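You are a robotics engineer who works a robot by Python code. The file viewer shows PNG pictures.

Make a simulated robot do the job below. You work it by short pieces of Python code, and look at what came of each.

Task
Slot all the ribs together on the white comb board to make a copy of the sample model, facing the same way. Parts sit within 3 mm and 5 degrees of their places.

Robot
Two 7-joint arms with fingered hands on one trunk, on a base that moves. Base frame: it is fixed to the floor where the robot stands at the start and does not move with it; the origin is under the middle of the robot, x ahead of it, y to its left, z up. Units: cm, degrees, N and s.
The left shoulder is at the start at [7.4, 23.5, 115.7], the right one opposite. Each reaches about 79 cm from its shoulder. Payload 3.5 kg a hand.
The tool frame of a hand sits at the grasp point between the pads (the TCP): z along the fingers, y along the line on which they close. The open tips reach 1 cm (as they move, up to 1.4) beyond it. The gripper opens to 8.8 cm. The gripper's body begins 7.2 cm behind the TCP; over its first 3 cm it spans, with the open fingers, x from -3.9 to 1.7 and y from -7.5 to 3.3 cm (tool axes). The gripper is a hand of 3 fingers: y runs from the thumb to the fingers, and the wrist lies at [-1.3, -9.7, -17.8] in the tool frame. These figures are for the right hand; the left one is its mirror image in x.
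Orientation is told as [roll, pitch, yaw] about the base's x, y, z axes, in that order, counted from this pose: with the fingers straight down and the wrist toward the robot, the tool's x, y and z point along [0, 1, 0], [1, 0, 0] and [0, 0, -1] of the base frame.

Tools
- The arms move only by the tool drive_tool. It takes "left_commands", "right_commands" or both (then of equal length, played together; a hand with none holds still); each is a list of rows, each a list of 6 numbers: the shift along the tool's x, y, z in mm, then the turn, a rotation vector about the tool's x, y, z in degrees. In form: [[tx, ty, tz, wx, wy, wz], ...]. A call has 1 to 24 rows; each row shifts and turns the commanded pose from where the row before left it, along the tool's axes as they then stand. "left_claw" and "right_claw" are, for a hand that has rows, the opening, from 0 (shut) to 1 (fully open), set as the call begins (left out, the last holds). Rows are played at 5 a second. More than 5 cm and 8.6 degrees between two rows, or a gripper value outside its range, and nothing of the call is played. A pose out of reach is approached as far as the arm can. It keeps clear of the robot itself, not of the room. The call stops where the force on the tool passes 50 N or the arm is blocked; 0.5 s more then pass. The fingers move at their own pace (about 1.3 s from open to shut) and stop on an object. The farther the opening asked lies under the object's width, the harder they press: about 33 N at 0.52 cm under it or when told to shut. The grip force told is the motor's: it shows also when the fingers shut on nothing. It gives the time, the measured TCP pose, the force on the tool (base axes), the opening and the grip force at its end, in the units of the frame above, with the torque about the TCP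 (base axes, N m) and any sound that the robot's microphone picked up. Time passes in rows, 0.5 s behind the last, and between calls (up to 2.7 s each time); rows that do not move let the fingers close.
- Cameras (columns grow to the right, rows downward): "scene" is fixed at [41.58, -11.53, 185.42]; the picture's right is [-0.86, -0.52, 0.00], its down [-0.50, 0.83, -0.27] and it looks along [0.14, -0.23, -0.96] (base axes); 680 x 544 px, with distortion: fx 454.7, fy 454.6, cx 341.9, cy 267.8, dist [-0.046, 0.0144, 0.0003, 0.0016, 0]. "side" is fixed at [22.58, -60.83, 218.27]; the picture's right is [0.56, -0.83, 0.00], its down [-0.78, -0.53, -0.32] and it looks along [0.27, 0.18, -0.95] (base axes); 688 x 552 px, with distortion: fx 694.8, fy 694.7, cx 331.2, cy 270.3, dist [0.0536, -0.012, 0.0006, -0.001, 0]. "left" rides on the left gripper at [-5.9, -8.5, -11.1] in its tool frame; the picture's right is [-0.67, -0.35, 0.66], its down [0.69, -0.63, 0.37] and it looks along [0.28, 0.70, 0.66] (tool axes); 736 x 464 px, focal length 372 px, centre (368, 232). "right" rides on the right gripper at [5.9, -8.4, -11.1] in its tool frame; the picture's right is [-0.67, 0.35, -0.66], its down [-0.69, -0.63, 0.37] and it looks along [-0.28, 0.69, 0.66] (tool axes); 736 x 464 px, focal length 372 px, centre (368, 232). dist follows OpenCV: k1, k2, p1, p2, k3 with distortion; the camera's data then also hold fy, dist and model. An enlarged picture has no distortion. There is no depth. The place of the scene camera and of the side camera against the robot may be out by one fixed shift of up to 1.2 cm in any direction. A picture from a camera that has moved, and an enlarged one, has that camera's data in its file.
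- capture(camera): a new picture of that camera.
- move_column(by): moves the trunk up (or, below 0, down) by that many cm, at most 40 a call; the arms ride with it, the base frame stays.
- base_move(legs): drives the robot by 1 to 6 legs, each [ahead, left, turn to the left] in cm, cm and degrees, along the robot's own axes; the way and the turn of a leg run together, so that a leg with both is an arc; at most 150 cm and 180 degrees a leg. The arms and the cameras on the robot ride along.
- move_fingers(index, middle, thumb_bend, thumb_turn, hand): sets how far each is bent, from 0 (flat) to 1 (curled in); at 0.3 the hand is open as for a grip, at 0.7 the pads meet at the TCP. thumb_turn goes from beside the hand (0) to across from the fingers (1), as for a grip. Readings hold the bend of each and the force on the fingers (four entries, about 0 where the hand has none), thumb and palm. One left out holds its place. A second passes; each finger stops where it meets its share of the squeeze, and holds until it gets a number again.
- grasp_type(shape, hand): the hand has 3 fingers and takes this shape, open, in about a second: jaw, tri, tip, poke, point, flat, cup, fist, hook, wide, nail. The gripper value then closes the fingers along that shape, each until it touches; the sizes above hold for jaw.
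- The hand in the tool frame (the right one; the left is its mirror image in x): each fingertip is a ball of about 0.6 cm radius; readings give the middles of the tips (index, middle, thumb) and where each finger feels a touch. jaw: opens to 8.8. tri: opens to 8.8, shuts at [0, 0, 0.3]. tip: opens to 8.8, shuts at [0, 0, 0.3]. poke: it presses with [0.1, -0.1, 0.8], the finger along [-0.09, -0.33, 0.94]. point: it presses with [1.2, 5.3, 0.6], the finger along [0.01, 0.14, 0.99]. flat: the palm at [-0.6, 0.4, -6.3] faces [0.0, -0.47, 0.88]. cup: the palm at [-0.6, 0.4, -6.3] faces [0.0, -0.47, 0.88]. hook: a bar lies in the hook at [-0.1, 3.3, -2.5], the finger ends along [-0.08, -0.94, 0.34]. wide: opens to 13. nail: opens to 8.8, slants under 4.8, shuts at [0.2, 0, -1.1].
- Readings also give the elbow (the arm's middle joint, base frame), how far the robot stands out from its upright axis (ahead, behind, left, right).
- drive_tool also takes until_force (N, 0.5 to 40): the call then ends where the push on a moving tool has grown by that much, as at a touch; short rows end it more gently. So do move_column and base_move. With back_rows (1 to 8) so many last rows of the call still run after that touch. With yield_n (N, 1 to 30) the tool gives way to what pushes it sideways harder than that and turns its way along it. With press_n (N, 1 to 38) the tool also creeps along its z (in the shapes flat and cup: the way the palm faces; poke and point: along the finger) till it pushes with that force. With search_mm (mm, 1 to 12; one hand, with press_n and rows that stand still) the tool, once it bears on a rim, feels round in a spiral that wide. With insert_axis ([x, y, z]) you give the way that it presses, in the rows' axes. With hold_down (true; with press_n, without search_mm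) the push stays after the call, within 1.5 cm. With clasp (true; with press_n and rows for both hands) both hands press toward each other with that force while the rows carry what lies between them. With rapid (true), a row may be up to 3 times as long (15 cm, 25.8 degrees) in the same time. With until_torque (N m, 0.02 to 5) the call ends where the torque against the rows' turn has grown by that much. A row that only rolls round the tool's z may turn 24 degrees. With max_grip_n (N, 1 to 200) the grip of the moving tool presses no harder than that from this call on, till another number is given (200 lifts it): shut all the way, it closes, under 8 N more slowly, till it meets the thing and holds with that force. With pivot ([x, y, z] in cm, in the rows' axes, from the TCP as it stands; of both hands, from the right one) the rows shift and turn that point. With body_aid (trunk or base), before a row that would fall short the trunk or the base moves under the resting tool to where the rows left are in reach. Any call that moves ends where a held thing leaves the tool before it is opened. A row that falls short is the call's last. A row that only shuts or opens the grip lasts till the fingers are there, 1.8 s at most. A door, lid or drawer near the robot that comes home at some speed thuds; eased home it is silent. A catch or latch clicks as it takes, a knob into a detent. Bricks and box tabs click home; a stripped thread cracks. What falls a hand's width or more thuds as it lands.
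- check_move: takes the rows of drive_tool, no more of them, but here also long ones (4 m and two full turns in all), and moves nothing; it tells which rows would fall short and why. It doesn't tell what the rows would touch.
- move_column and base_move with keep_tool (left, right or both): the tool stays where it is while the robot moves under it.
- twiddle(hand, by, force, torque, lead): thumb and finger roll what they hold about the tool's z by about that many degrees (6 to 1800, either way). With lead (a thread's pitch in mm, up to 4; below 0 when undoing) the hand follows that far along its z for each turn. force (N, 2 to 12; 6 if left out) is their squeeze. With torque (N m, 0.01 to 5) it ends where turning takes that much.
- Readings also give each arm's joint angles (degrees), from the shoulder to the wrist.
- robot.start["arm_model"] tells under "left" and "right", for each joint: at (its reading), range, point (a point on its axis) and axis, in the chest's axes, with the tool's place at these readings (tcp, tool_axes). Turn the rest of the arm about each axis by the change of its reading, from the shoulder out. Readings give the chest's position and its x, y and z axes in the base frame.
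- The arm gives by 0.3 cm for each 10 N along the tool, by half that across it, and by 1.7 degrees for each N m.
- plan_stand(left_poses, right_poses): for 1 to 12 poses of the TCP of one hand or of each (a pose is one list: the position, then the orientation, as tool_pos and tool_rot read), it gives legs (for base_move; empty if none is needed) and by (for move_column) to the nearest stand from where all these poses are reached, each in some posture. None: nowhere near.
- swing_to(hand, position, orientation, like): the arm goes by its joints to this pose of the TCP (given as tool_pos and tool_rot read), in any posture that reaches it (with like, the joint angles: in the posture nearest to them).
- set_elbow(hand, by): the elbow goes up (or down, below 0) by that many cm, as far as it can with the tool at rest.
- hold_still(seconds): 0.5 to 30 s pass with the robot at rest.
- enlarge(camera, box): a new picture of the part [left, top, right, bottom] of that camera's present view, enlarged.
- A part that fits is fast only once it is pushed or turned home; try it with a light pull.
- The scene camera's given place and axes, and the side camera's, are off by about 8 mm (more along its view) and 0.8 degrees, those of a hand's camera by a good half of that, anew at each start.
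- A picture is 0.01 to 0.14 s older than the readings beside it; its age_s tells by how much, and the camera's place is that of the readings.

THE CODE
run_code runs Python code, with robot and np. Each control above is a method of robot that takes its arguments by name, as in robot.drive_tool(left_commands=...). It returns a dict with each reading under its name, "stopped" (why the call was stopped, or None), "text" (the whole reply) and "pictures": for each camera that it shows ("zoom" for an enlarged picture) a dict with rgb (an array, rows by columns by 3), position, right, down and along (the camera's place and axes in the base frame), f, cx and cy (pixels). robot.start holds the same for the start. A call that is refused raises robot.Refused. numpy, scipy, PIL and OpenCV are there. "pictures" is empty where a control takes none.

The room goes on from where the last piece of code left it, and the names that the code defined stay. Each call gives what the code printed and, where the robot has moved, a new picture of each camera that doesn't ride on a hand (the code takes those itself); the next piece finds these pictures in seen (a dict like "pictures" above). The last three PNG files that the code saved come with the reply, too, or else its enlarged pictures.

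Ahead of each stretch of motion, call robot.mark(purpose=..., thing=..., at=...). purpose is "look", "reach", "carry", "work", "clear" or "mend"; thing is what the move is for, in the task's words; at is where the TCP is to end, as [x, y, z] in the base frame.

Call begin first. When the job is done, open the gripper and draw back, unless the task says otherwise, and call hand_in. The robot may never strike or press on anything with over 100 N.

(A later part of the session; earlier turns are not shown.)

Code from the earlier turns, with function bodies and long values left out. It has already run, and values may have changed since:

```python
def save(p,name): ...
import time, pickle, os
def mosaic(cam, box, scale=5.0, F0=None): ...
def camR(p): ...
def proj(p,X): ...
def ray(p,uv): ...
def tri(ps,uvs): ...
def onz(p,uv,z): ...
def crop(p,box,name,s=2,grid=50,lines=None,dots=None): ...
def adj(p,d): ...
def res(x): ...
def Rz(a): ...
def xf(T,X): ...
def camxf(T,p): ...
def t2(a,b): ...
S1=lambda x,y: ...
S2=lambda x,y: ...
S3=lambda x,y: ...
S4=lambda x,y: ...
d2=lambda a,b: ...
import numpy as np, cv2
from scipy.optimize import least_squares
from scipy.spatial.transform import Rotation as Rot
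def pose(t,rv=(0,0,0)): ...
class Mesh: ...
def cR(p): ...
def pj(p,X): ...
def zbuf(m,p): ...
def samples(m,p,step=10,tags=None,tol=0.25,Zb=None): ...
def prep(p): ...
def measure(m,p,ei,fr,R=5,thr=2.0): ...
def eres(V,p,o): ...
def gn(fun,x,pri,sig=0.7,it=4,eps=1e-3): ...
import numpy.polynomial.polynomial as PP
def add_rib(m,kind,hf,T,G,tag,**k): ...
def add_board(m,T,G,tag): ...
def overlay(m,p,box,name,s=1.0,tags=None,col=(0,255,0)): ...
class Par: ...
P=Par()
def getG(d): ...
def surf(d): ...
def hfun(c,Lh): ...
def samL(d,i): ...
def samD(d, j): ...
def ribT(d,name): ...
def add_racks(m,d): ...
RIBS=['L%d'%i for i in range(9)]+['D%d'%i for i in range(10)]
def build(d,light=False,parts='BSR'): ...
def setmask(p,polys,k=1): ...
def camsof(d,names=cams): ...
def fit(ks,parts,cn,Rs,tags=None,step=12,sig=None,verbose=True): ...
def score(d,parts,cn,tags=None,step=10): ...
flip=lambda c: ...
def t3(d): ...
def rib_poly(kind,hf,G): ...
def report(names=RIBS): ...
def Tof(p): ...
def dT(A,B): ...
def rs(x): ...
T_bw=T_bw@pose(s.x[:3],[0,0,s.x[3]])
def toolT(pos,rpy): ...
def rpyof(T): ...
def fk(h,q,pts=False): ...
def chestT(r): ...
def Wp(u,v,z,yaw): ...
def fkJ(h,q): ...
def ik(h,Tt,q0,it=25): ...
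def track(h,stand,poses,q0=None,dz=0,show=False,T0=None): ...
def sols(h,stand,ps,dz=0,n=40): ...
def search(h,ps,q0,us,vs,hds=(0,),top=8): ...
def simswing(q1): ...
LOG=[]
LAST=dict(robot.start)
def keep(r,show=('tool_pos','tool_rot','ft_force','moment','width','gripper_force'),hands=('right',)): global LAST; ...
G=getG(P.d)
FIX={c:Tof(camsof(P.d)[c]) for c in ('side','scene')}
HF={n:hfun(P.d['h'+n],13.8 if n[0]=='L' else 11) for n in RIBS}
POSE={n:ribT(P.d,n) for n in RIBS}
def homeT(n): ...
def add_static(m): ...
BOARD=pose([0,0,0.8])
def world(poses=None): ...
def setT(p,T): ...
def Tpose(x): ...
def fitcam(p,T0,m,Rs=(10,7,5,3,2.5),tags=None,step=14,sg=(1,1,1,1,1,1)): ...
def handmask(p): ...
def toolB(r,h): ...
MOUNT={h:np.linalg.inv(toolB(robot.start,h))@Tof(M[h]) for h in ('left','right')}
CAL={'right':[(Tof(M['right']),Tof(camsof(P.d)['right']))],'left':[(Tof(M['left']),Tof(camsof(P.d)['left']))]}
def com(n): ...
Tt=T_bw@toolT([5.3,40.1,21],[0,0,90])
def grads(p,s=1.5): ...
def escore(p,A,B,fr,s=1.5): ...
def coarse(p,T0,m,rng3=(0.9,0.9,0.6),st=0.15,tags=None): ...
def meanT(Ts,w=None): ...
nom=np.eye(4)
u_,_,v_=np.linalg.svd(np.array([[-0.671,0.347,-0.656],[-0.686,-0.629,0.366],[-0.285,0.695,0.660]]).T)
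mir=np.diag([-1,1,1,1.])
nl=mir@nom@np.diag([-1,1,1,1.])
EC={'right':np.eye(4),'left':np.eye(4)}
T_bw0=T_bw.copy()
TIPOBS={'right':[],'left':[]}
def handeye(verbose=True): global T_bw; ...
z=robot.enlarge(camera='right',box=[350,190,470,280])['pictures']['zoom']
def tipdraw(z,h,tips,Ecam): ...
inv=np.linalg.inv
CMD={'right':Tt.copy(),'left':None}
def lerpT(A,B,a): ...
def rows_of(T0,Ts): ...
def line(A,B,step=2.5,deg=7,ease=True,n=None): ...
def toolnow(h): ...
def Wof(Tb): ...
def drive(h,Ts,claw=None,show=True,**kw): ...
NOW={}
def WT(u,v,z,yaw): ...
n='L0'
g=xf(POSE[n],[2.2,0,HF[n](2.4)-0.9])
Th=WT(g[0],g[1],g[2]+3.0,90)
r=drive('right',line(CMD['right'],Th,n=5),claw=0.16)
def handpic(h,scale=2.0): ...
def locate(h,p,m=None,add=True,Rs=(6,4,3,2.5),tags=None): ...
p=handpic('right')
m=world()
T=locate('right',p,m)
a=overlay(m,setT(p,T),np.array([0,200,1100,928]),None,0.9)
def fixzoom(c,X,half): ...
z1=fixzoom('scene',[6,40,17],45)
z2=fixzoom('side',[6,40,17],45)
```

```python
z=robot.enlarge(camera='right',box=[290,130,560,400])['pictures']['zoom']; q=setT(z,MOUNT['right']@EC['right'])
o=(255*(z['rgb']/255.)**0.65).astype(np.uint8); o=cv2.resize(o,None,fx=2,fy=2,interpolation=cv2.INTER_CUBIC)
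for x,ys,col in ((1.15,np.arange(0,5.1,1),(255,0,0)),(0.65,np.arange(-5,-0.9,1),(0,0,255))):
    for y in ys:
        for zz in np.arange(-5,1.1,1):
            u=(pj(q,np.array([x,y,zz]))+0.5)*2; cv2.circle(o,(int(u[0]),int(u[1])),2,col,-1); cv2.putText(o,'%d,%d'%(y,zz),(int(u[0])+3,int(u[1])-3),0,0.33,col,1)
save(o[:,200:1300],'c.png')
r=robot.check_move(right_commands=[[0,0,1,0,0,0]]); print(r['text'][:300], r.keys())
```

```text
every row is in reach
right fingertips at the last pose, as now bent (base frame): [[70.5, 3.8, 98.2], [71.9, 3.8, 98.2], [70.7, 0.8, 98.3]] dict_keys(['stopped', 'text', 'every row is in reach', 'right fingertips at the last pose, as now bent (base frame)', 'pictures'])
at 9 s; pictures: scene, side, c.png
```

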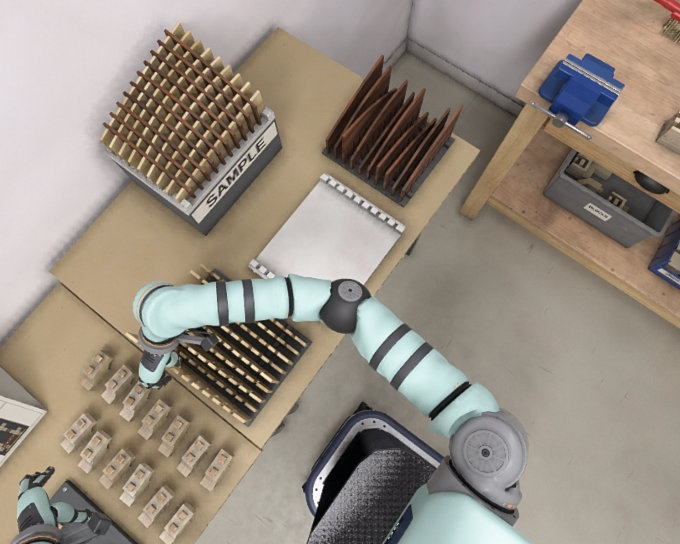

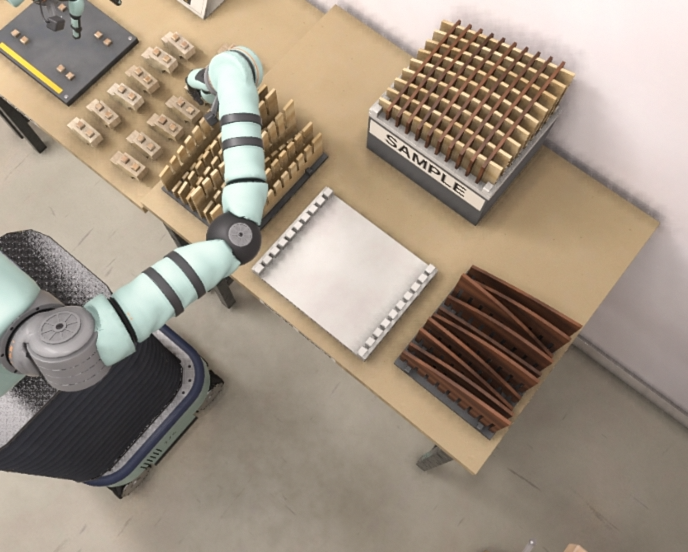

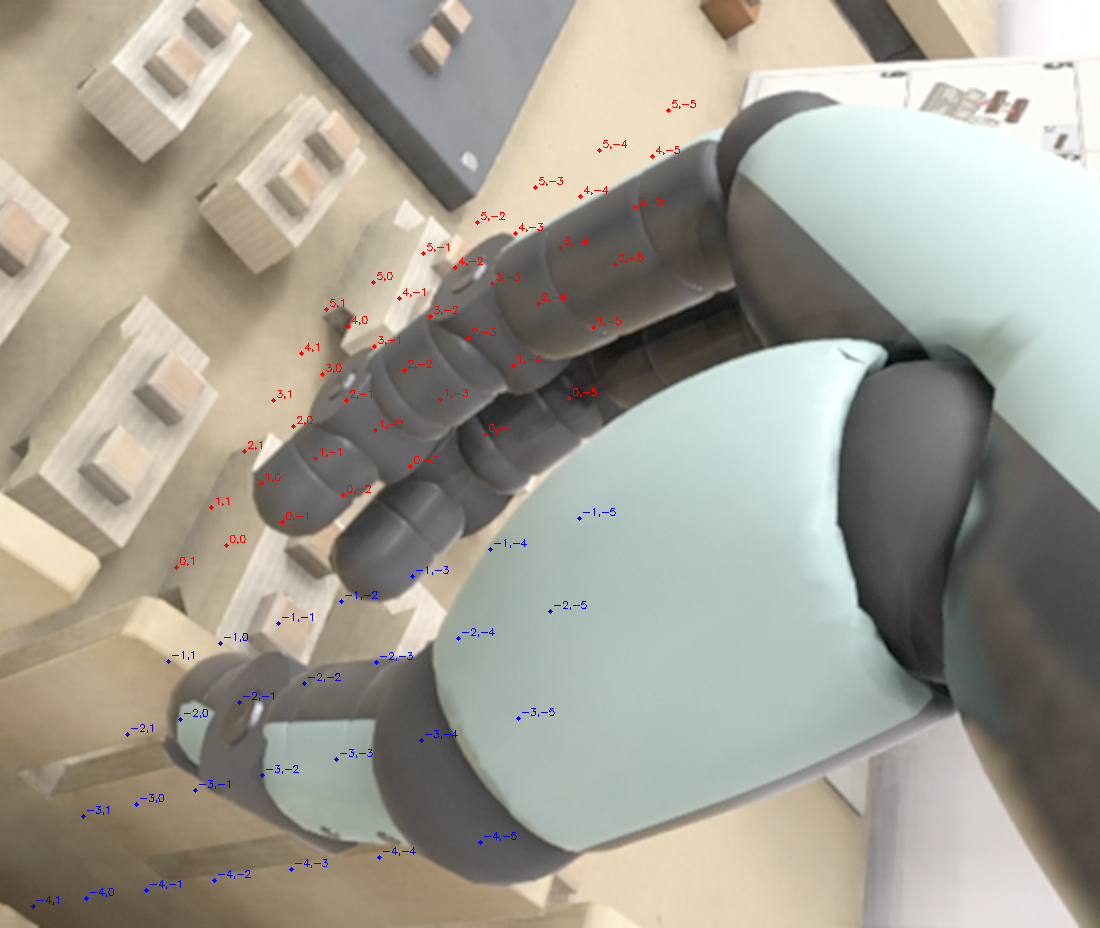

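```python
handeye(False)
g=xf(POSE[n],[2.2,0,HF[n](2.4)-0.62]); Tg=WT(g[0],g[1],g[2],90)
r=drive('right',line(CMD['right'],Tg,n=3),until_force=6); print(r['right_fingertips'],r['right_finger forces'])
if r['stopped'] is None:
    r=drive('right',[Tg],claw=0,max_grip_n=20); print(r['right_fingertips'],r['right_finger forces'],r['right_bend']); print([l for l in r['text'].split('\n') if 'touch' in l or 'sound' in l])
```

```text
right ft_force=[-0.4, -0.9, 0.1] moment=[0.0, -0.01, 0.01] width=1.46 gripper_force=0.2 stopped= None
  at [ 6.36 40.15 11.61 -0.12  0.18 90.06] off cmd (tool axes) [-0.17  0.06 -0.18  0.18 -0.12 -0.06] rows 3 t 10.3
[[0.51, 1.33, 0.31], [-0.94, 1.29, 0.29], [0.02, -1.28, 0.15]] [0.0, 0.0, 0.0, 0.0, 0.1, 0.0]
right ft_force=[-0.1, 0.1, 0.4] moment=[0.02, 0.01, 0.05] width=0.09 gripper_force=20.0 stopped= None
  at [ 6.37 40.15 11.62 -0.14  0.2  90.08] off cmd (tool axes) [-0.18  0.07 -0.19  0.2  -0.14 -0.08] rows 1 t 11.4
[[0.55, 0.6, 0.3], [-0.99, 0.62, 0.45], [0.02, -0.65, 0.32]] [7.4, 4.6, 0.0, 0.0, 12.0, 0.0] [0.7, 0.69, 0.7, 1.0]
['right_touch: [[0.42, 0.34, 0.33], [-0.97, 0.31, 0.38], [-0.03, -0.29, 0.32]]']
at 11 s; pictures: scene, side
```

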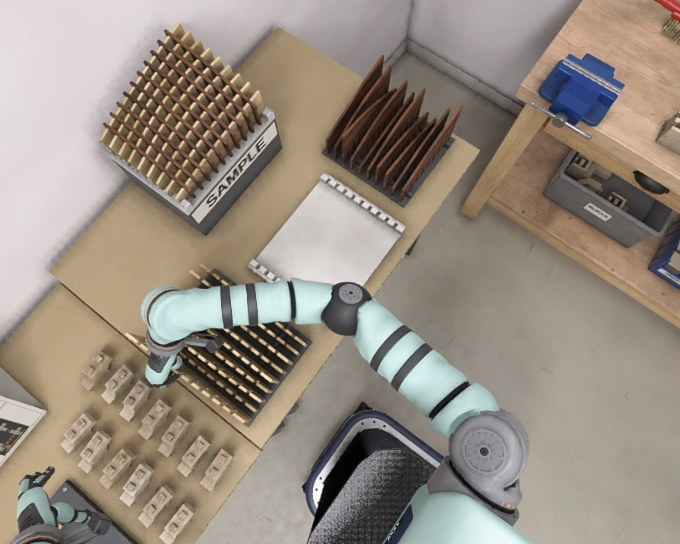

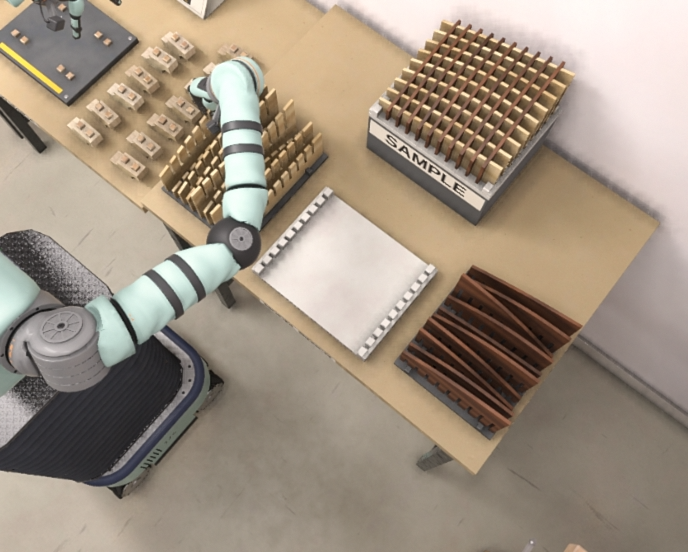

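```python
def ribV(n,T):
    m=Mesh(); m.light=True; add_rib(m,n[0],HF[n],T,G,n); return np.vstack(m.V)
def fitrib(n,T0,pics,Rs=(8,6,4,3,2.5),sg=(.5,.5,.5,2,2,2),step=7,piv=None):
    T=T0.copy(); V0=ribV(n,np.eye(4)); Pv=pose(piv if piv is not None else [0,0,HF[n](0)*0.6]); Pi=inv(Pv); 
    for R in Rs:
        m=world({n:T}); a,b=m.rng[n]; O=[]
        for q in pics:
            prep(q); ei,fr=samples(m,q,step,lambda t:t==n)
            if len(ei)>5: O.append((q,measure(m,q,ei,fr,R)))
        V=m.V.copy()
        def f(x):
            V[a:b]=xf(T@Pv@Tpose(x)@Pi,V0); return np.concatenate([eres(V,q,o) for q,o in O]),np.concatenate([o['w'] for q,o in O])
        x0=dT(T0@Pv,T@Pv)
        x,Hs=gn(f,np.zeros(6),lambda x:(x+x0)/np.array(sg),sig=max(0.6,R/3.5)); r=f(x)[0]; T=T@Pv@Tpose(x)@Pi
    i=0; inf=[]
    for q,o in O:
        k=len(o['w']); inf.append((k,o['tot'],float(np.median(np.abs(r[i:i+k])).round(2)),float(np.mean(np.abs(r[i:i+k])<1).round(2)))); i+=k
    return T,inf,np.sqrt(np.diag(inv(Hs)))
def fingermask(p,h):
    # the dark fingers and palm of a nearly shut hand, as a polygon in the plain picture's pixels
    poly=np.array([(335,318),(350,258),(385,218),(420,192),(480,160),(530,150),(640,190),(736,230),(736,464),(640,464),(545,360),(440,392),(385,385),(335,365)],float)
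    if h=='left': poly[:,0]=736-poly[:,0]
    uv=(poly-[368,232])/371.9*p['f']+[p['cx'],p['cy']]; mk=handmask(p); cv2.fillPoly(mk,[uv.astype(np.int32)],1); return mk
def handpic(h,scale=2.0):
    p=mosaic(h,[0,0,736,464],scale); p['mask']=fingermask(p,h); return p
p=handpic('right'); Tc=locate('right',p,tags=lambda t:t!=n); q=setT(p,Tc)
Tr,inf,sd=fitrib(n,POSE[n],[q]); print(inf,sd.round(3),dT(POSE[n],Tr).round(2))
INH=inv(Tc@inv(EC['right'])@inv(MOUNT['right']))@Tr; print(INH.round(3))
o=overlay(world({n:Tr}),q,np.array([0,0,1472,928]),None,0.8); o[cv2.resize(p['mask'],o.shape[1::-1])>0,0]//=2; save(o,'c.png')
```

```text
cam fit {'n': 553, 'tot': 557, 'med': 0.27, 'in1': 0.87} tool in W [ 6.2  40.1  11.51 -0.18  0.25 89.98] minus predicted [-0.17 -0.06 -0.11]
[(752, 785, 0.33, 0.86)] [0.002 0.003 0.006 0.039 0.033 0.019] [ 0.02 -0.01  0.02 -0.18 -0.18 -0.04]
[[-1.     0.     0.     2.225]
 [ 0.     1.    -0.002  0.042]
 [-0.    -0.002 -1.    11.011]
 [ 0.     0.     0.     1.   ]]
at 11 s; pictures: c.png
```

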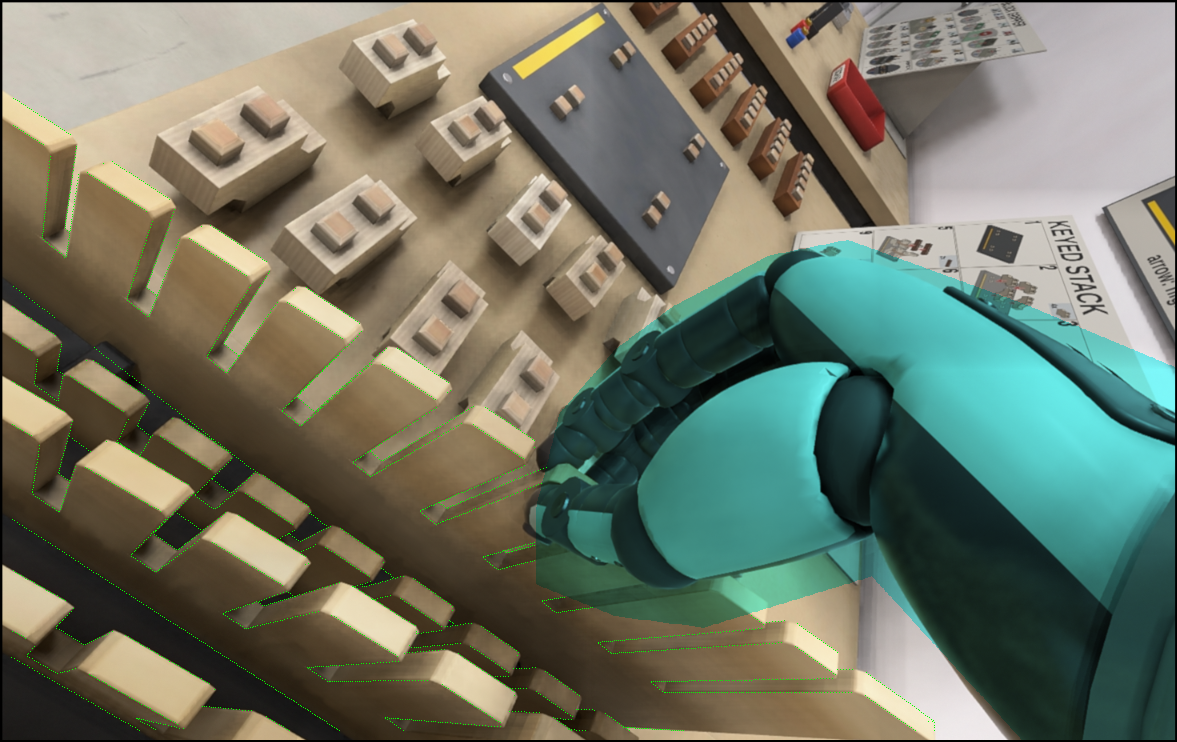

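```python
from scipy.spatial import ConvexHull
from scipy.ndimage import gaussian_filter1d
def ribtop(n,T,step=0.4):
    L=13.8 if n[0]=='L' else 11; x=np.arange(-L,L+.01,step); return xf(T,np.c_[x,0*x,HF[n](x)])
def obstacles(skip=None):
    O=[ribtop(k,POSE[k]) for k in RIBS if k!=skip]
    u=np.arange(-11.8,11.9,0.4)
    for v in (-14.4,-13.8,-13.2,-12.7,12.7,13.2,13.8,14.4): O.append(xf(BOARD,np.c_[u,0*u+v,0*u+1.8]))
    s=P.d['sam']; S=surf(P.d)
    for uu in (-11.8,-11,-9,-6,0): 
        v=np.arange(-14.6,14.7,0.5); O.append(np.c_[0*v+s[0]+uu,v,s[2]+(PP.polyval2d(0*v+uu/9.6,np.clip(v/13.8,-1,1),S) if uu>-11.5 else 0*v+1.8)])
    for k in ('lr','dr'):
        r=P.d[k]; a,b=np.meshgrid(np.linspace(-r[4],r[4],25),np.linspace(-r[5],r[5],20)); O.append(np.c_[a.ravel()+r[0],b.ravel()+r[1],0*a.ravel()+1.6])
    return np.vstack(O)
def handballs(h,w):
    yt=0.6+w/2; k=min(1,max(0,1-w/8.8)); B=[]
    for x0,x1 in ((0.52,0.9),(-0.95,-1.4)):
        pts=np.array([(x0,yt,0.3,0.6),(x0*.8+x1*.2,yt+0.65*k,-0.85,0.72),(x0*.5+x1*.5,0.75*yt+0.3+1.45*k,-2.6,0.8),(x1,2.6,-6.3,1.0)])
        B+=[pts[i]*(1-a)+pts[i+1]*a for i in range(3) for a in (0,.25,.5,.75)]
    pts=np.array([(0,-yt,0.25,0.65),(0,-yt-0.7*k,-1.1,0.78),(0,-3.0-0.3*w/2,-3.9,1.1),(0,-3.2,-6.5,1.6)])
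    B+=[pts[i]*(1-a)+pts[i+1]*a for i in range(3) for a in (0,.25,.5,.75)]+[pts[3]]
    B+=[(x,y,-9,1.8) for x in (-2.1,0) for y in (-5.7,-3,-0.5,1.5)]+[(6.3,-9.2,-12,2.8),(-1.3,-9.7,-17.8,5)]
    B=np.array(B,float)
    if h=='left': B[:,0]*=-1
    return B
def handclear(h,Tw,w,O):
    B=handballs(h,w); C=xf(Tw,B[:,:3]); d=np.linalg.norm(C[:,None,:2]-O[None,:,:2],axis=2); d=np.maximum(d-0.3,0); dz=np.maximum(C[:,None,2]-O[None,:,2],0)
    c=np.hypot(d,dz)-B[:,3:4]; return c.min()
def timed(Ts,vmax=4.2,wmax=7.8,v0=0.6,v1=0.6,acc=0.9,nmax=24):
    # resample a dense list of poses into rows with a smooth speed
    d=np.array([dT(Ts[i],Ts[i+1]) for i in range(len(Ts)-1)]); ds=np.maximum(np.linalg.norm(d[:,:3],axis=1),np.linalg.norm(d[:,3:],axis=1)*vmax/wmax)+1e-9
    s=np.r_[0,np.cumsum(ds)]; L=s[-1]
    for N in range(1,60):
        i=np.arange(N); v=np.minimum(np.minimum(v0+acc*i,v1+acc*i[::-1]),vmax)
        if v.sum()>=L: break
    ss=np.cumsum(v)*L/v.sum(); out=[]
    for x in ss:
        j=min(len(ds)-1,np.searchsorted(s,x)-1); out.append(lerpT(Ts[j],Ts[j+1],min(1,(x-s[j])/ds[j])))
    return out
def arcpath(A,B,zreq,up0=1.5,up1=0.0,N=120):
    # A,B: tool poses in the bench frame. Level way from A to B, lifted to the upper hull of the needed heights
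    s=np.linspace(0,1,N); Ts=[lerpT(A,B,a) for a in s]; z=np.array([zreq(T) for T in Ts])
    z[0]=A[2,3]+up0; z[-1]=B[2,3]+up1; hull=[]
    for i in range(N):
        while len(hull)>1 and (z[hull[-1]]-z[hull[-2]])*(s[i]-s[hull[-2]])<=(z[i]-z[hull[-2]])*(s[hull[-1]]-s[hull[-2]]): hull.pop()
        hull.append(i)
    zh=np.interp(s,s[hull],z[hull]); d=dT(A,B); Lh=max(np.linalg.norm((B-A)[:2,3]),np.linalg.norm(d[3:])*0.25,1e-3)
    Pp=np.vstack([[0,A[2,3]],np.c_[s*Lh,zh],[Lh,B[2,3]]]); al=np.r_[0,np.cumsum(np.linalg.norm(np.diff(Pp,axis=0),axis=1)+1e-9)]
    bump=0
    for it in range(12):
        Q=Pp.copy(); Q[2:-2,1]+=bump*np.clip((zh[1:-1]-min(z[0],z[-1]))/3,0,1)
        al=np.r_[0,np.cumsum(np.linalg.norm(np.diff(Q,axis=0),axis=1)+1e-9)]; t=np.linspace(0,al[-1],max(10,int(al[-1]/0.2)))
        Q=np.c_[np.interp(t,al,Q[:,0]),np.interp(t,al,Q[:,1])]; k=min(len(Q)-1,40)
        Qe=np.vstack([2*Q[0]-Q[k:0:-1],Q,2*Q[-1]-Q[-2:-k-2:-1]]); Q=gaussian_filter1d(Qe,min(8,k/4),axis=0)[k:-k]
        a=np.clip(Q[:,0]/Lh,0,1); need=np.interp(a,s,np.r_[-99,z[1:-1],-99]); need[(a<s[1])|(a>s[-2])]=-99
        viol=(need-Q[:,1]).max()
        if viol<0.3: break
        bump+=0.4
    out=[]
    for x,zz in zip(a,Q[:,1]): T=lerpT(A,B,x); T[2,3]=zz; out.append(T)
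    out[0]=A; out[-1]=B
    return out
def ribreq(n,INH,O,infl=1.75,margin=1.3):
    L=13.8 if n[0]=='L' else 11
    def f(T):
        Tr=T@INH; q=xf(inv(Tr),np.c_[O[:,:2],0*O[:,0]+Tr[2,3]]); d=np.hypot(np.maximum(np.abs(q[:,0])-L,0),q[:,1]); k=d<infl
        return (O[k,2].max() if k.any() else 1.0)+margin+T[2,3]-Tr[2,3]
    return f
def ribclear(n,Tr,O):
    L=13.8 if n[0]=='L' else 11; q=xf(inv(Tr),O); d=np.hypot(np.maximum(np.abs(q[:,0])-L,0),np.maximum(np.abs(q[:,1])-0.6,0)); return np.hypot(d,np.maximum(-q[:,2],0)).min()
robot.mark(purpose='carry',thing='tallest light rib to the far slot of the comb board',at=list((T_bw@homeT(n)@inv(INH))[:3,3].round(1)))
Tl=pose([0,0,2.5])@CMD['right']
r=drive('right',[lerpT(CMD['right'],Tl,a) for a in (0.15,0.4,0.7,1)],until_force=8); print(r['right_finger forces'],r['right_touch'])
O=obstacles(n); A=inv(T_bw)@CMD['right']; B=pose([0,0,3.2])@homeT(n)@inv(INH)
path=timed(arcpath(A,B,ribreq(n,INH,O),up0=0.5))
for T in path: print(np.r_[T[:3,3],rpyof(T)[2]].round(1),round(ribclear(n,T@INH,O),1),round(handclear('right',T,0.1,O),1))
if len(path)<=24: print(robot.check_move(right_commands=rows_of(CMD['right'],[T_bw@T for T in path]))['text'])
```

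```text
right ft_force=[0.8, -0.2, -0.9] moment=[0.02, 0.0, -0.01] width=0.12 gripper_force=20.3 stopped= None
  at [ 6.2  39.95 14.03 -0.14  0.17 90.08] off cmd (tool axes) [-0.01 -0.13 -0.1   0.17 -0.14 -0.08] rows 4 t 13.0
[14.5, 6.7, 0.1, 0.0, 19.2, 0.1] [[0.18, 0.33, 0.21], [-0.73, 0.3, 0.22], [-0.12, -0.31, 0.26]]
[ 6.2 40.  14.5 89.9] 1.8 4.1
[ 6.2 39.9 15.9 89.7] 1.6 5.0
[ 6.2 39.7 18.2 89.2] 1.3 6.7
[ 6.3 39.1 21.2 88. ] 2.4 9.3
[ 6.4 37.4 24.8 84.3] 1.7 12.4
[ 6.7 34.1 26.5 77.3] 2.6 13.5
[ 6.9 30.6 26.8 69.9] 2.1 13.6
[ 7.2 27.1 26.4 62.5] 3.1 12.9
[ 7.5 23.7 25.8 55.1] 3.5 12.9
[ 7.8 20.2 25.2 47.7] 2.8 13.5
[ 8.1 16.7 24.6 40.3] 2.6 14.4
[ 8.3 13.2 24.  32.9] 2.8 15.5
[ 8.6  9.8 23.4 25.5] 2.9 16.1
[ 8.9  6.3 22.4 18.1] 2.3 15.2
[ 9.2  3.  20.2 11.1] 2.4 14.0
[ 9.4  0.7 18.2  6.1] 4.2 13.3
[ 9.5 -0.9 16.5  2.8] 2.9 12.8
[ 9.6 -1.9 15.4  0.8] 1.8 12.5
[ 9.6 -2.2 15.  -0. ] 1.4 12.5
every row is in reach
right fingertips at the last pose, as now bent (base frame): [[70.7, -40.0, 99.5], [70.6, -40.9, 99.4], [69.4, -40.0, 99.5]]
at 13 s; pictures: scene, side
```

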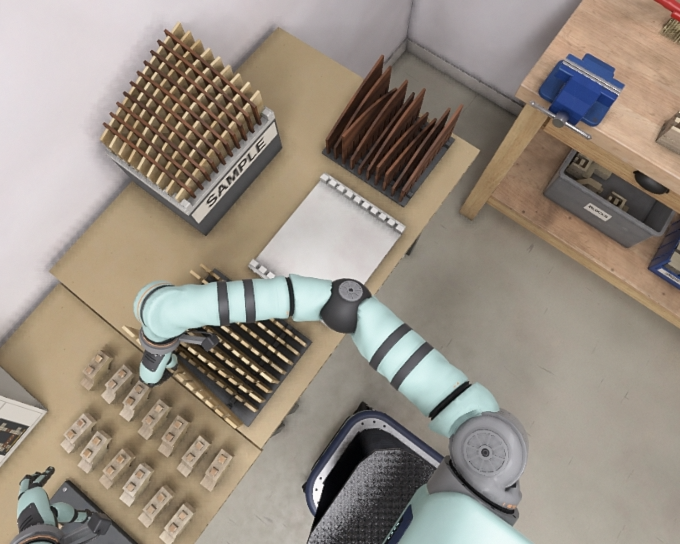

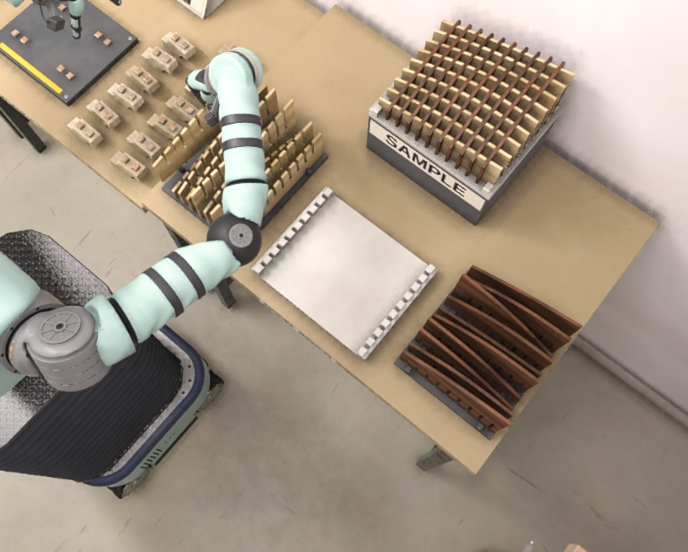

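```python
print(LAST['right_fingertips'],LAST['right_bend'])
p=handpic('right'); T0=inv(T_bw)@CMD['right']@INH; m=world({n:T0}); Tc=locate('right',p,m,tags=lambda t:t!=n,add=False); q=setT(p,Tc)
o=overlay(m,q,np.array([0,0,1472,928]),None,0.8); save(o,'c.png')
z1=fixzoom('scene',[4,40,10],90); z2=fixzoom('side',[4,40,10],100)
save(np.hstack([overlay(m,z1,np.array([0,0,680,540]),None,1,tags=lambda t:t==n),overlay(m,z2,np.array([0,0,680,540]),None,1,tags=lambda t:t==n)]),'c2.png')
```

```text
[[0.07, 0.58, 0.22], [-0.86, 0.61, 0.32], [-0.02, -0.76, 0.19]] [0.7, 0.7, 0.7, 1.0]
cam fit {'n': 517, 'tot': 521, 'med': 0.26, 'in1': 0.87} tool in W [ 6.22 39.99 14.1  -0.19  0.26 90.01] minus predicted [0.02 0.04 0.07]
at 13 s; pictures: c.png, c2.png
```

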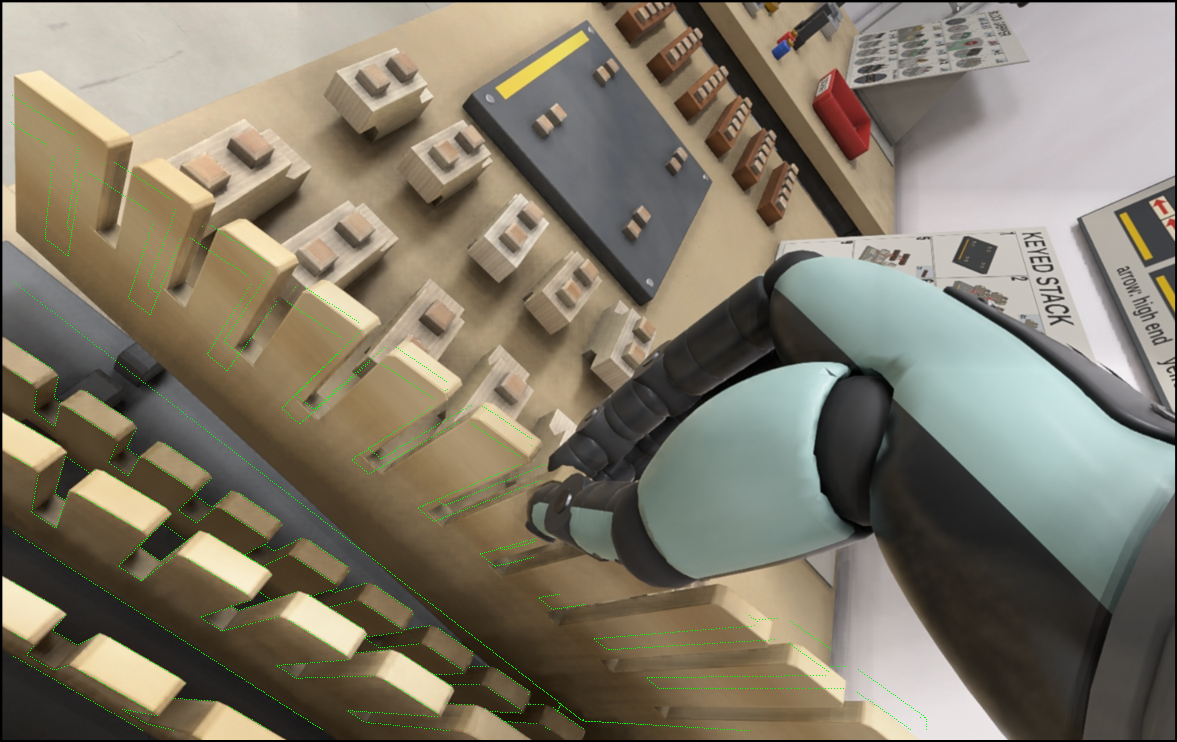

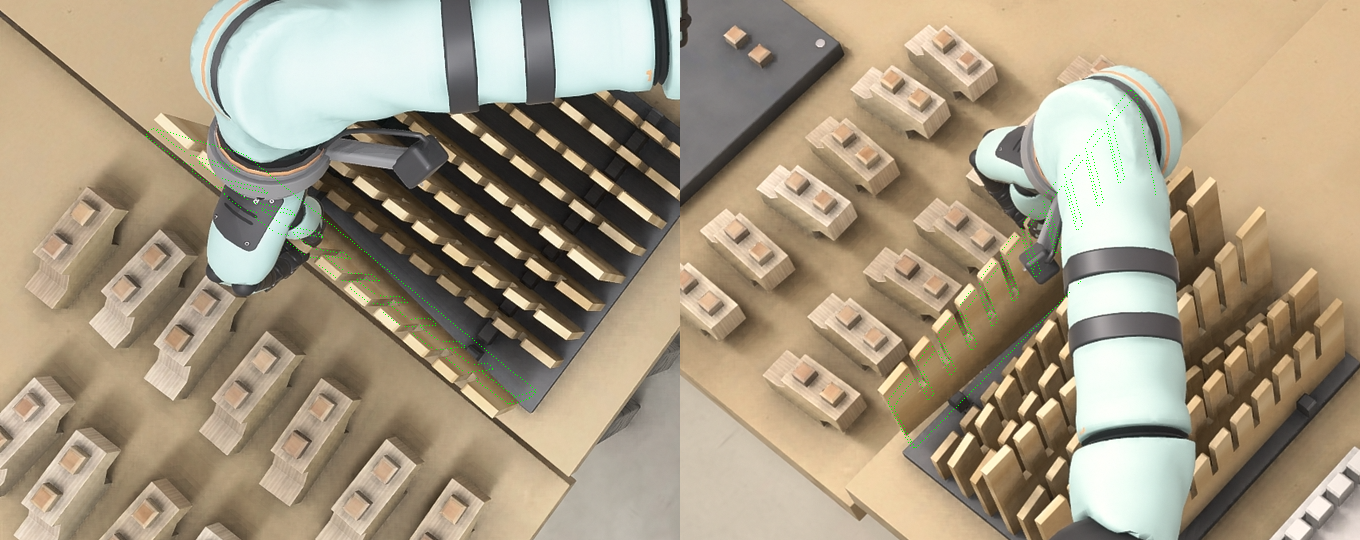

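```python
def coarse_rib(n,T0,pics,piv,rx=(-4,4,1),ry=(-3,3,1),rz=(-12,12,1),tx=(0,0,1)):
    m=world({n:T0}); S=[]
    for q in pics:
        grads(q,2.5); ei,fr=samples(m,q,14,lambda t:t==n)
        if len(ei)>10: S.append((q,xf(inv(T0),m.V[m.E[ei,0]]),xf(inv(T0),m.V[m.E[ei,1]]),fr))
    out=[]; ar=lambda a:np.arange(a[0],a[1]+1e-6,a[2]); Pv=pose(piv); Pi=inv(Pv)
    for a in ar(rx):
        for b in ar(ry):
            for c in ar(rz):
                for t in ar(tx):
                    T=T0@Pv@pose([t,0,0],[a,b,c])@Pi
                    out.append((sum(escore(q,xf(T,A),xf(T,B),fr,2.5)*len(fr) for q,A,B,fr in S)/sum(len(s[3]) for s in S),a,b,c,t))
    out=np.array(sorted(out,reverse=True)); return T0@Pv@pose([out[0,4],0,0],out[0,1:4])@Pi,out[:3]
z1['mask']=handmask(z1); z2['mask']=handmask(z2)
piv=xf(inv(INH),[0,0,0.3]); t=time.time()
T1,o=coarse_rib(n,T0,[q,z1,z2],piv); print(o.round(2),time.time()-t)
Tr,inf,sd=fitrib(n,T1,[q,z1,z2]); print(inf,dT(T0@pose(piv),Tr@pose(piv)).round(2))
Tr2,inf,sd=fitrib(n,Tr,[q],Rs=(3,2.5)); print(inf,dT(T0@pose(piv),Tr2@pose(piv)).round(2))
O=obstacles(n); print('clear',ribclear(n,Tr,O),xf(Tr,[[13.8,0,0],[-13.8,0,0]]))
z=robot.enlarge(camera='right',box=[310,220,470,370])['pictures']['zoom']
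a=overlay(world({n:Tr}),q,np.array([0,0,1472,928]),None,0.5,tags=lambda t:t==n)
save(np.hstack([a,(255*(z['rgb']/255.)**0.65).astype(np.uint8)]),'c.png')
```

```text
[[ 1.45  0.   -3.   -6.    0.  ]
 [ 1.42 -1.   -2.   -6.    0.  ]
 [ 1.36  0.   -1.   -5.    0.  ]] 3.1746509075164795
[(852, 862, 0.3, 0.89), (206, 218, 0.24, 0.83), (179, 243, 0.38, 0.78)] [ 0.12 -0.09  0.2  -0.17 -1.74 -5.28]
[(852, 862, 0.3, 0.89)] [ 0.12 -0.09  0.2  -0.17 -1.75 -5.28]
clear 0.6675672126141677 [[18.15247905 38.92681555  3.47573821]
 [-9.3178831  41.46374384  2.63716919]]
at 13 s; pictures: c.png
```

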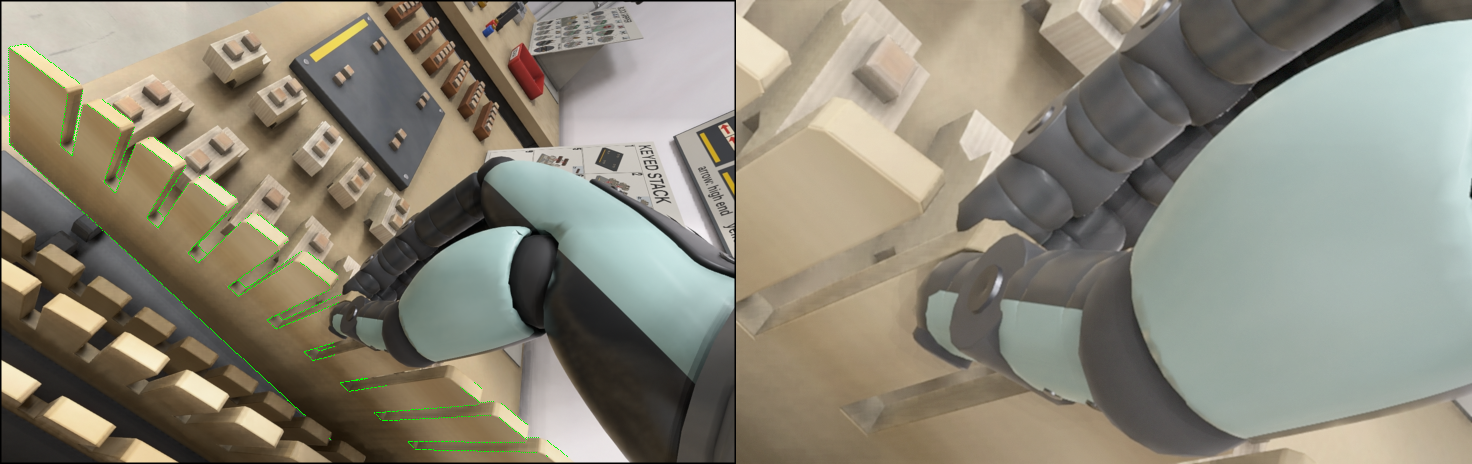

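```python
def toolW(h,Tc): return Tc@inv(EC[h])@inv(MOUNT[h])
INH=inv(toolW('right',Tc))@Tr
A=inv(T_bw)@CMD['right']; B=pose([0,0,3.0])@homeT(n)@inv(INH)
path=timed(arcpath(A,B,ribreq(n,INH,O,margin=1.6),up0=4.5),v0=1.0)
print(len(path),[round(ribclear(n,T@INH,O),1) for T in path]); print(np.r_[B[:3,3],rpyof(B)].round(2))
pb=[T_bw@T for T in path]; ck=robot.check_move(right_commands=rows_of(CMD['right'],pb)); print(ck['text'][:200])
if ck['text'].startswith('every'):
    r=drive('right',pb); print(r['right_finger forces'],r['right_touch'],r['right_fingertips'],r['right_joint angles'])
```

```text
18 [np.float64(0.8), np.float64(0.8), np.float64(1.1), np.float64(1.8), np.float64(2.7), np.float64(2.6), np.float64(3.1), np.float64(3.5), np.float64(3.2), np.float64(2.7), np.float64(2.8), np.float64(3.1), np.float64(2.5), np.float64(2.6), np.float64(4.3), np.float64(2.8), np.float64(1.7), np.float64(1.2)]
[ 9.57 -2.14 14.79  1.55  0.13  5.29]
every row is in reach
right fingertips at the last pose, as now bent (base frame): [[70.6, -39.8, 99.3], [70.6, -40.7, 99.1], [69.3, -39.9, 99.3]]
right ft_force=[-0.1, 0.1, -0.6] moment=[0.0, 0.01, -0.01] width=0.0 gripper_force=20.2 stopped= None
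  at [ 9.42 -2.09 14.7   1.48  0.27  5.35] off cmd (tool axes) [ 0.07 -0.14  0.09  0.14 -0.07 -0.05] rows 18 t 17.7
[33.5, 8.9, 0.1, 0.0, 22.7, 0.1] [[0.43, 0.76, 0.69], [-0.93, 0.43, 0.25], [-0.15, 0.04, 0.25]] [[0.45, 0.48, 0.29], [-1.09, 0.73, 0.32], [0.05, -0.23, 0.1]] [63.7, 79.2, -47.2, 79.0, 102.9, -67.9, 29.2]
at 18 s; pictures: scene, side
```

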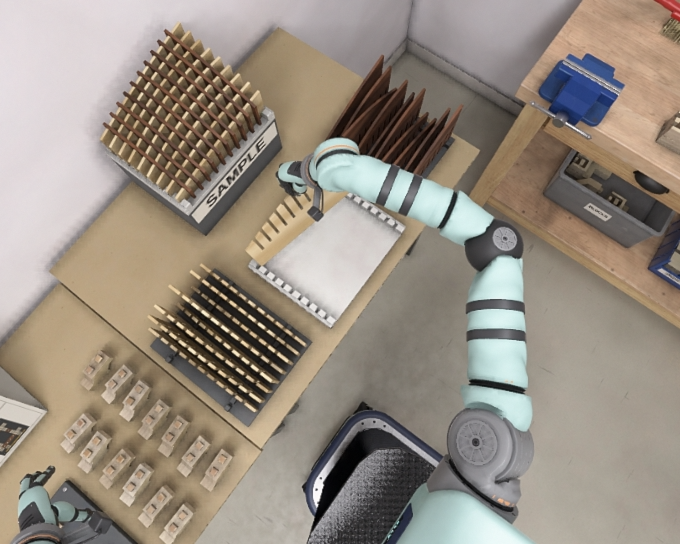

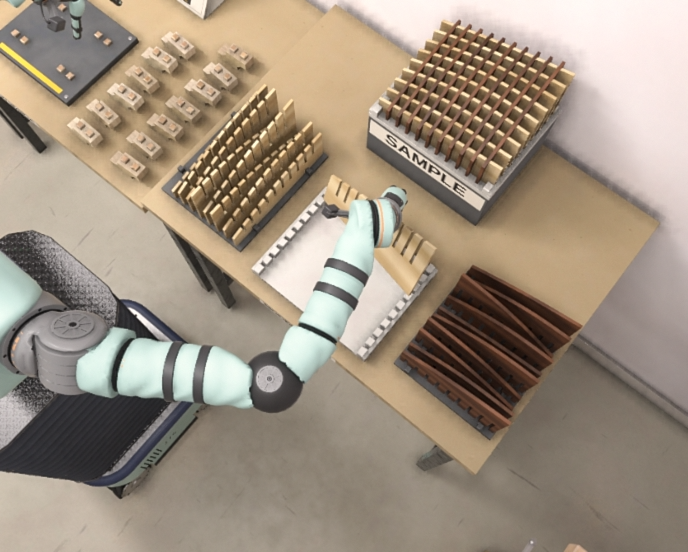

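```python
p=handpic('right'); T0=inv(T_bw)@CMD['right']@INH; m=world({n:T0}); Tc=locate('right',p,m,tags=lambda t:t!=n,add=False); q=setT(p,Tc)
o=overlay(m,q,np.array([0,0,1472,928]),None,0.6)
z=robot.enlarge(camera='right',box=[310,220,470,370])['pictures']['zoom']
save(np.hstack([o[:556],cv2.resize((255*(z['rgb']/255.)**0.65).astype(np.uint8),(882,556))]),'c.png')
z1=fixzoom('scene',[8,0,8],75); z2=fixzoom('side',[8,0,8],85)
save(np.hstack([overlay(m,z1,np.array([0,0,680,540]),None,1,tags=lambda t:t==n),overlay(m,z2,np.array([0,0,680,540]),None,1,tags=lambda t:t==n)]),'c2.png')
```

```text
cam fit {'n': 1234, 'tot': 1306, 'med': 0.28, 'in1': 0.84} tool in W [ 9.35 -2.19 14.87  1.51  0.34  5.38] minus predicted [-0.07 -0.11  0.17]
at 18 s; pictures: c.png, c2.png
```

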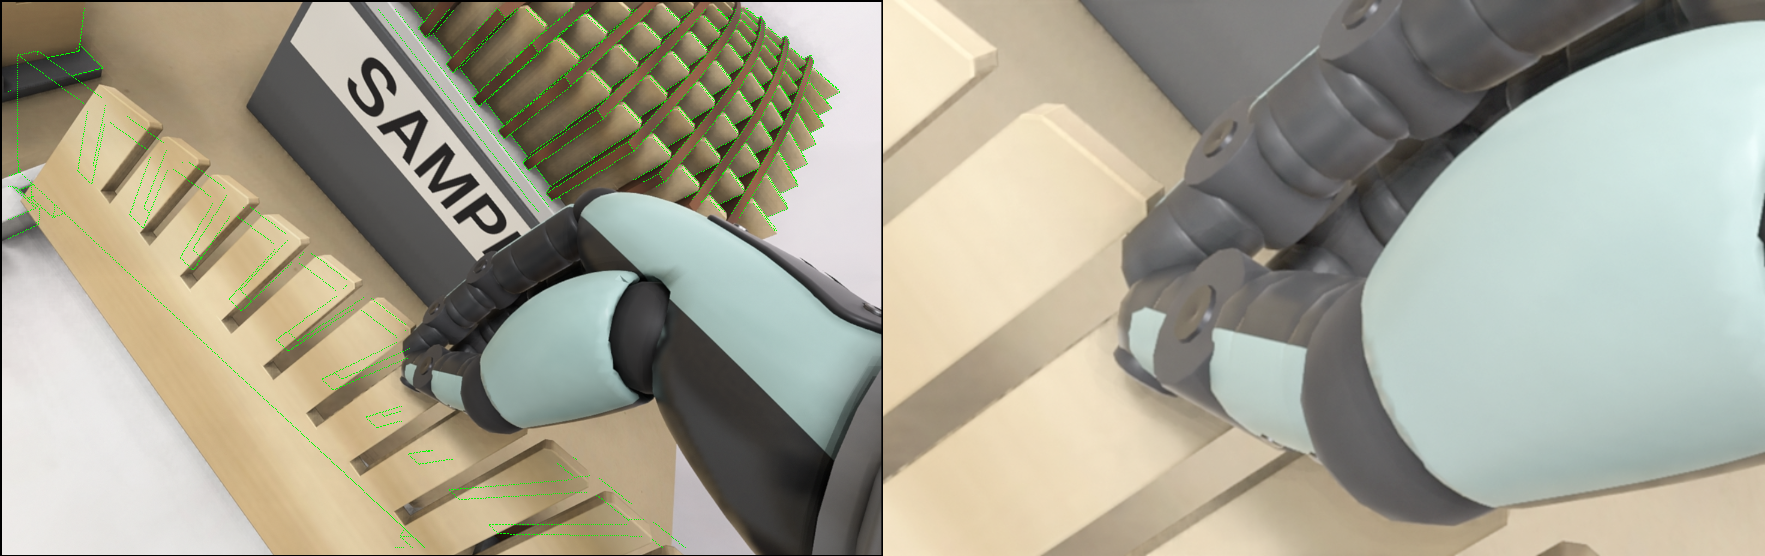

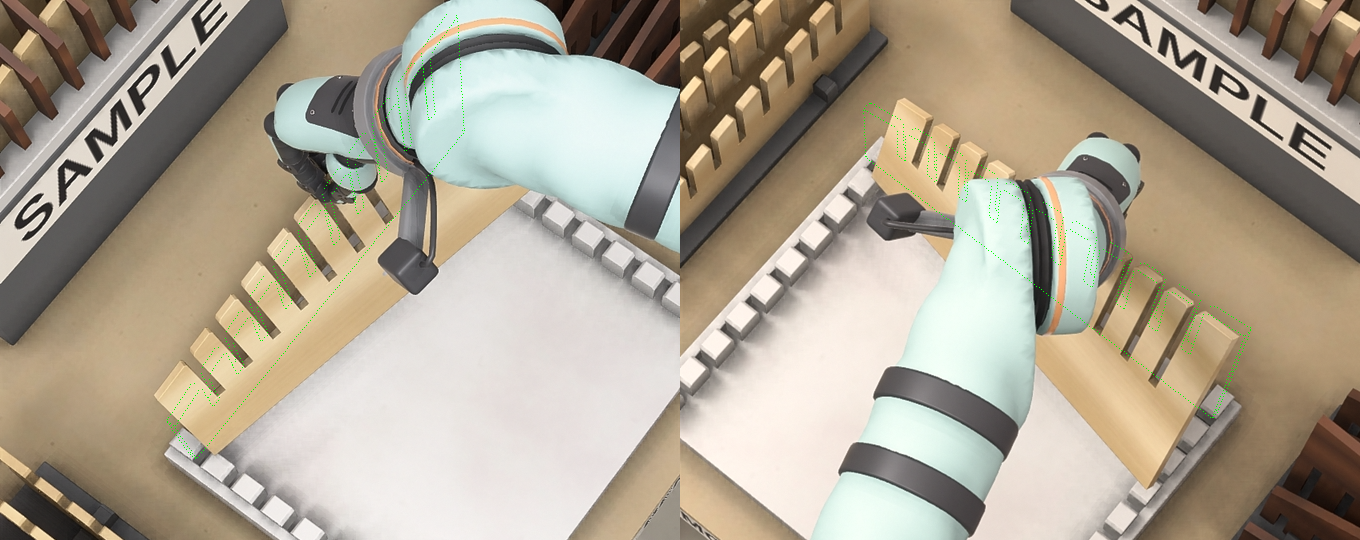

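```python
z1['mask']=handmask(z1); z2['mask']=handmask(z2)
# corners picked in the pictures for a first pose
hf=HF[n]
Xs=np.array([[-13.8,-0.3,0],[-13.8,-0.3,hf(-13.8)],[13.8,-0.3,0],[13.8,-0.3,hf(13.8)]])
print(pj(z2,xf(T0,Xs)).round(),pj(z1,xf(T0,Xs)).round())
ob=[(z2,0,(871-680,172)),(z2,1,(896-680,104)),(z2,2,(1149-680,489)),(z2,3,(1232-680,340)),(z1,0,(215,455)),(z1,1,(161,405)),(q,0,(23/.6,190/.6)),(q,1,(98/.6,90/.6))]
piv=xf(inv(INH),[0,0,0.3]); Pv=pose(piv)
s=least_squares(lambda x:np.concatenate([pj(c,xf(T0@Pv@Tpose(x)@inv(Pv),Xs[i]))-u for c,i,u in ob]),np.zeros(6)); print(s.x.round(2),s.fun.round(1))
Tr,inf,sd=fitrib(n,T0@Pv@Tpose(s.x)@inv(Pv),[q,z1,z2]); print(inf,dT(T0@Pv,Tr@Pv).round(2))
Tw=toolW('right',Tc); INH2=inv(Tw)@Tr
print('corners',xf(Tr,Xs).round(2)); print('tips in rib',xf(inv(INH2),np.array(LAST['right_fingertips'])).round(2)); print('touch in rib',xf(inv(INH2),np.array(LAST['right_touch'])).round(2),'top',hf(1.5),hf(2.4),hf(3.3))
for L in LOG[-3:-1]: print(xf(inv(INH),np.array(L['right_fingertips'])).round(2))
Bh=homeT(n)@inv(INH2); print('tool at home',np.r_[Bh[:3,3],rpyof(Bh)].round(2))
print(LAST['text'])
```

```text
[[185. 157.]
 [183. 109.]
 [532. 418.]
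 [564. 336.]] [[196. 459.]
 [174. 426.]
 [464. 132.]
 [457.  16.]]
[  0.28   0.29  -0.69 -22.27  -2.35 -13.4 ] [-0.7  0.9  0.1 -4.  -0.  -2.4  2.   5.8 -6.1  3.4 -5.2 -1.5 -0.4 12.   0.3 -6.7]
[(997, 1012, 0.37, 0.85), (367, 378, 0.85, 0.64), (329, 339, 0.54, 0.88)] [  0.23   0.09   0.06 -24.02  -3.87 -14.67]
corners [[  8.72  12.96   3.04]
 [ 11.55  13.05   9.32]
 [  2.33 -13.69   6.28]
 [  8.18 -13.51  19.27]]
tips in rib [[ 1.46 -0.11 10.78]
 [ 2.82  0.66 10.86]
 [ 2.09 -0.65 10.67]]
touch in rib [[ 1.33  0.29 10.53]
 [ 2.78  0.32 10.8 ]
 [ 2.17 -0.29 10.64]] top 11.351587217843678 11.581096485052056 11.806439848349058
[[ 1.53  0.52 10.7 ]
 [ 3.06  0.68 10.51]
 [ 2.18 -0.68 10.67]]
[[ 2.02  0.54 10.77]
 [ 2.94  0.65 10.64]
 [ 2.23 -0.79 10.8 ]]
tool at home [  9.13  -2.08  11.65  -0.14 -23.88  20.62]
clock: 17.7
left_tool_pos: [68.99, 23.64, 110.94]
left_tool_rot: [0.1, 0.1, -5.3]
left_ft_force: [0.7, 0.4, -0.4]
left_moment: [-0.01, 0.0, 0.01]
left_width: 8.77
left_gripper_force: 0.2
left_shape: jaw
left_bend: [0.3, 0.3, 0.3, 0.97]
left_finger forces: [0.0, 0.0, 0.0, 0.0, 0.0, 0.0]
left_fingertips: [[-0.55, 4.93, 0.18], [0.94, 4.99, 0.27], [0.03, -5.04, 0.13]]
left_joint angles: [82.0, 65.5, -42.7, 109.6, 105.1, -113.6, 94.4]
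left_elbow: [47.27, 49.5, 117.73]
right_tool_pos: [69.93, -39.9, 99.34]
right_tool_rot: [1.4, 0.2, -0.2]
right_ft_force: [-0.1, 0.1, -0.6]
right_moment: [0.0, 0.01, -0.01]
right_width: 0.0
right_gripper_force: 20.2
right_shape: jaw
right_bend: [0.71, 0.68, 0.72, 1.0]
right_finger forces: [33.5, 8.9, 0.1, 0.0, 22.7, 0.1]
right_fingertips: [[0.45, 0.48, 0.29], [-1.09, 0.73, 0.32], [0.05, -0.23, 0.1]]
right_touch: [[0.43, 0.76, 0.69], [-0.93, 0.43, 0.25], [-0.15, 0.04, 0.25]]
right_joint angles: [63.7, 79.2, -47.2, 79.0, 102.9, -67.9, 29.2]
right_elbow: [31.29, -43.13, 115.4]
right joints allow a turn about the tool's z of: [130.0, -60.0]
trunk travel left (down, up): [-22.5, 23.0]
robot x, y, heading: [13.69, 8.79, -5.4]
stands out: [64.9, 24.1, 51.1, 56.0]
chest position: [15.21, 8.5, 114.65]
chest axes: [[0.985, -0.0938, -0.1448], [0.0949, 0.9955, 0.0007], [0.1441, -0.0145, 0.9895]]
at 18 s; pictures: none, as the robot has not moved
```

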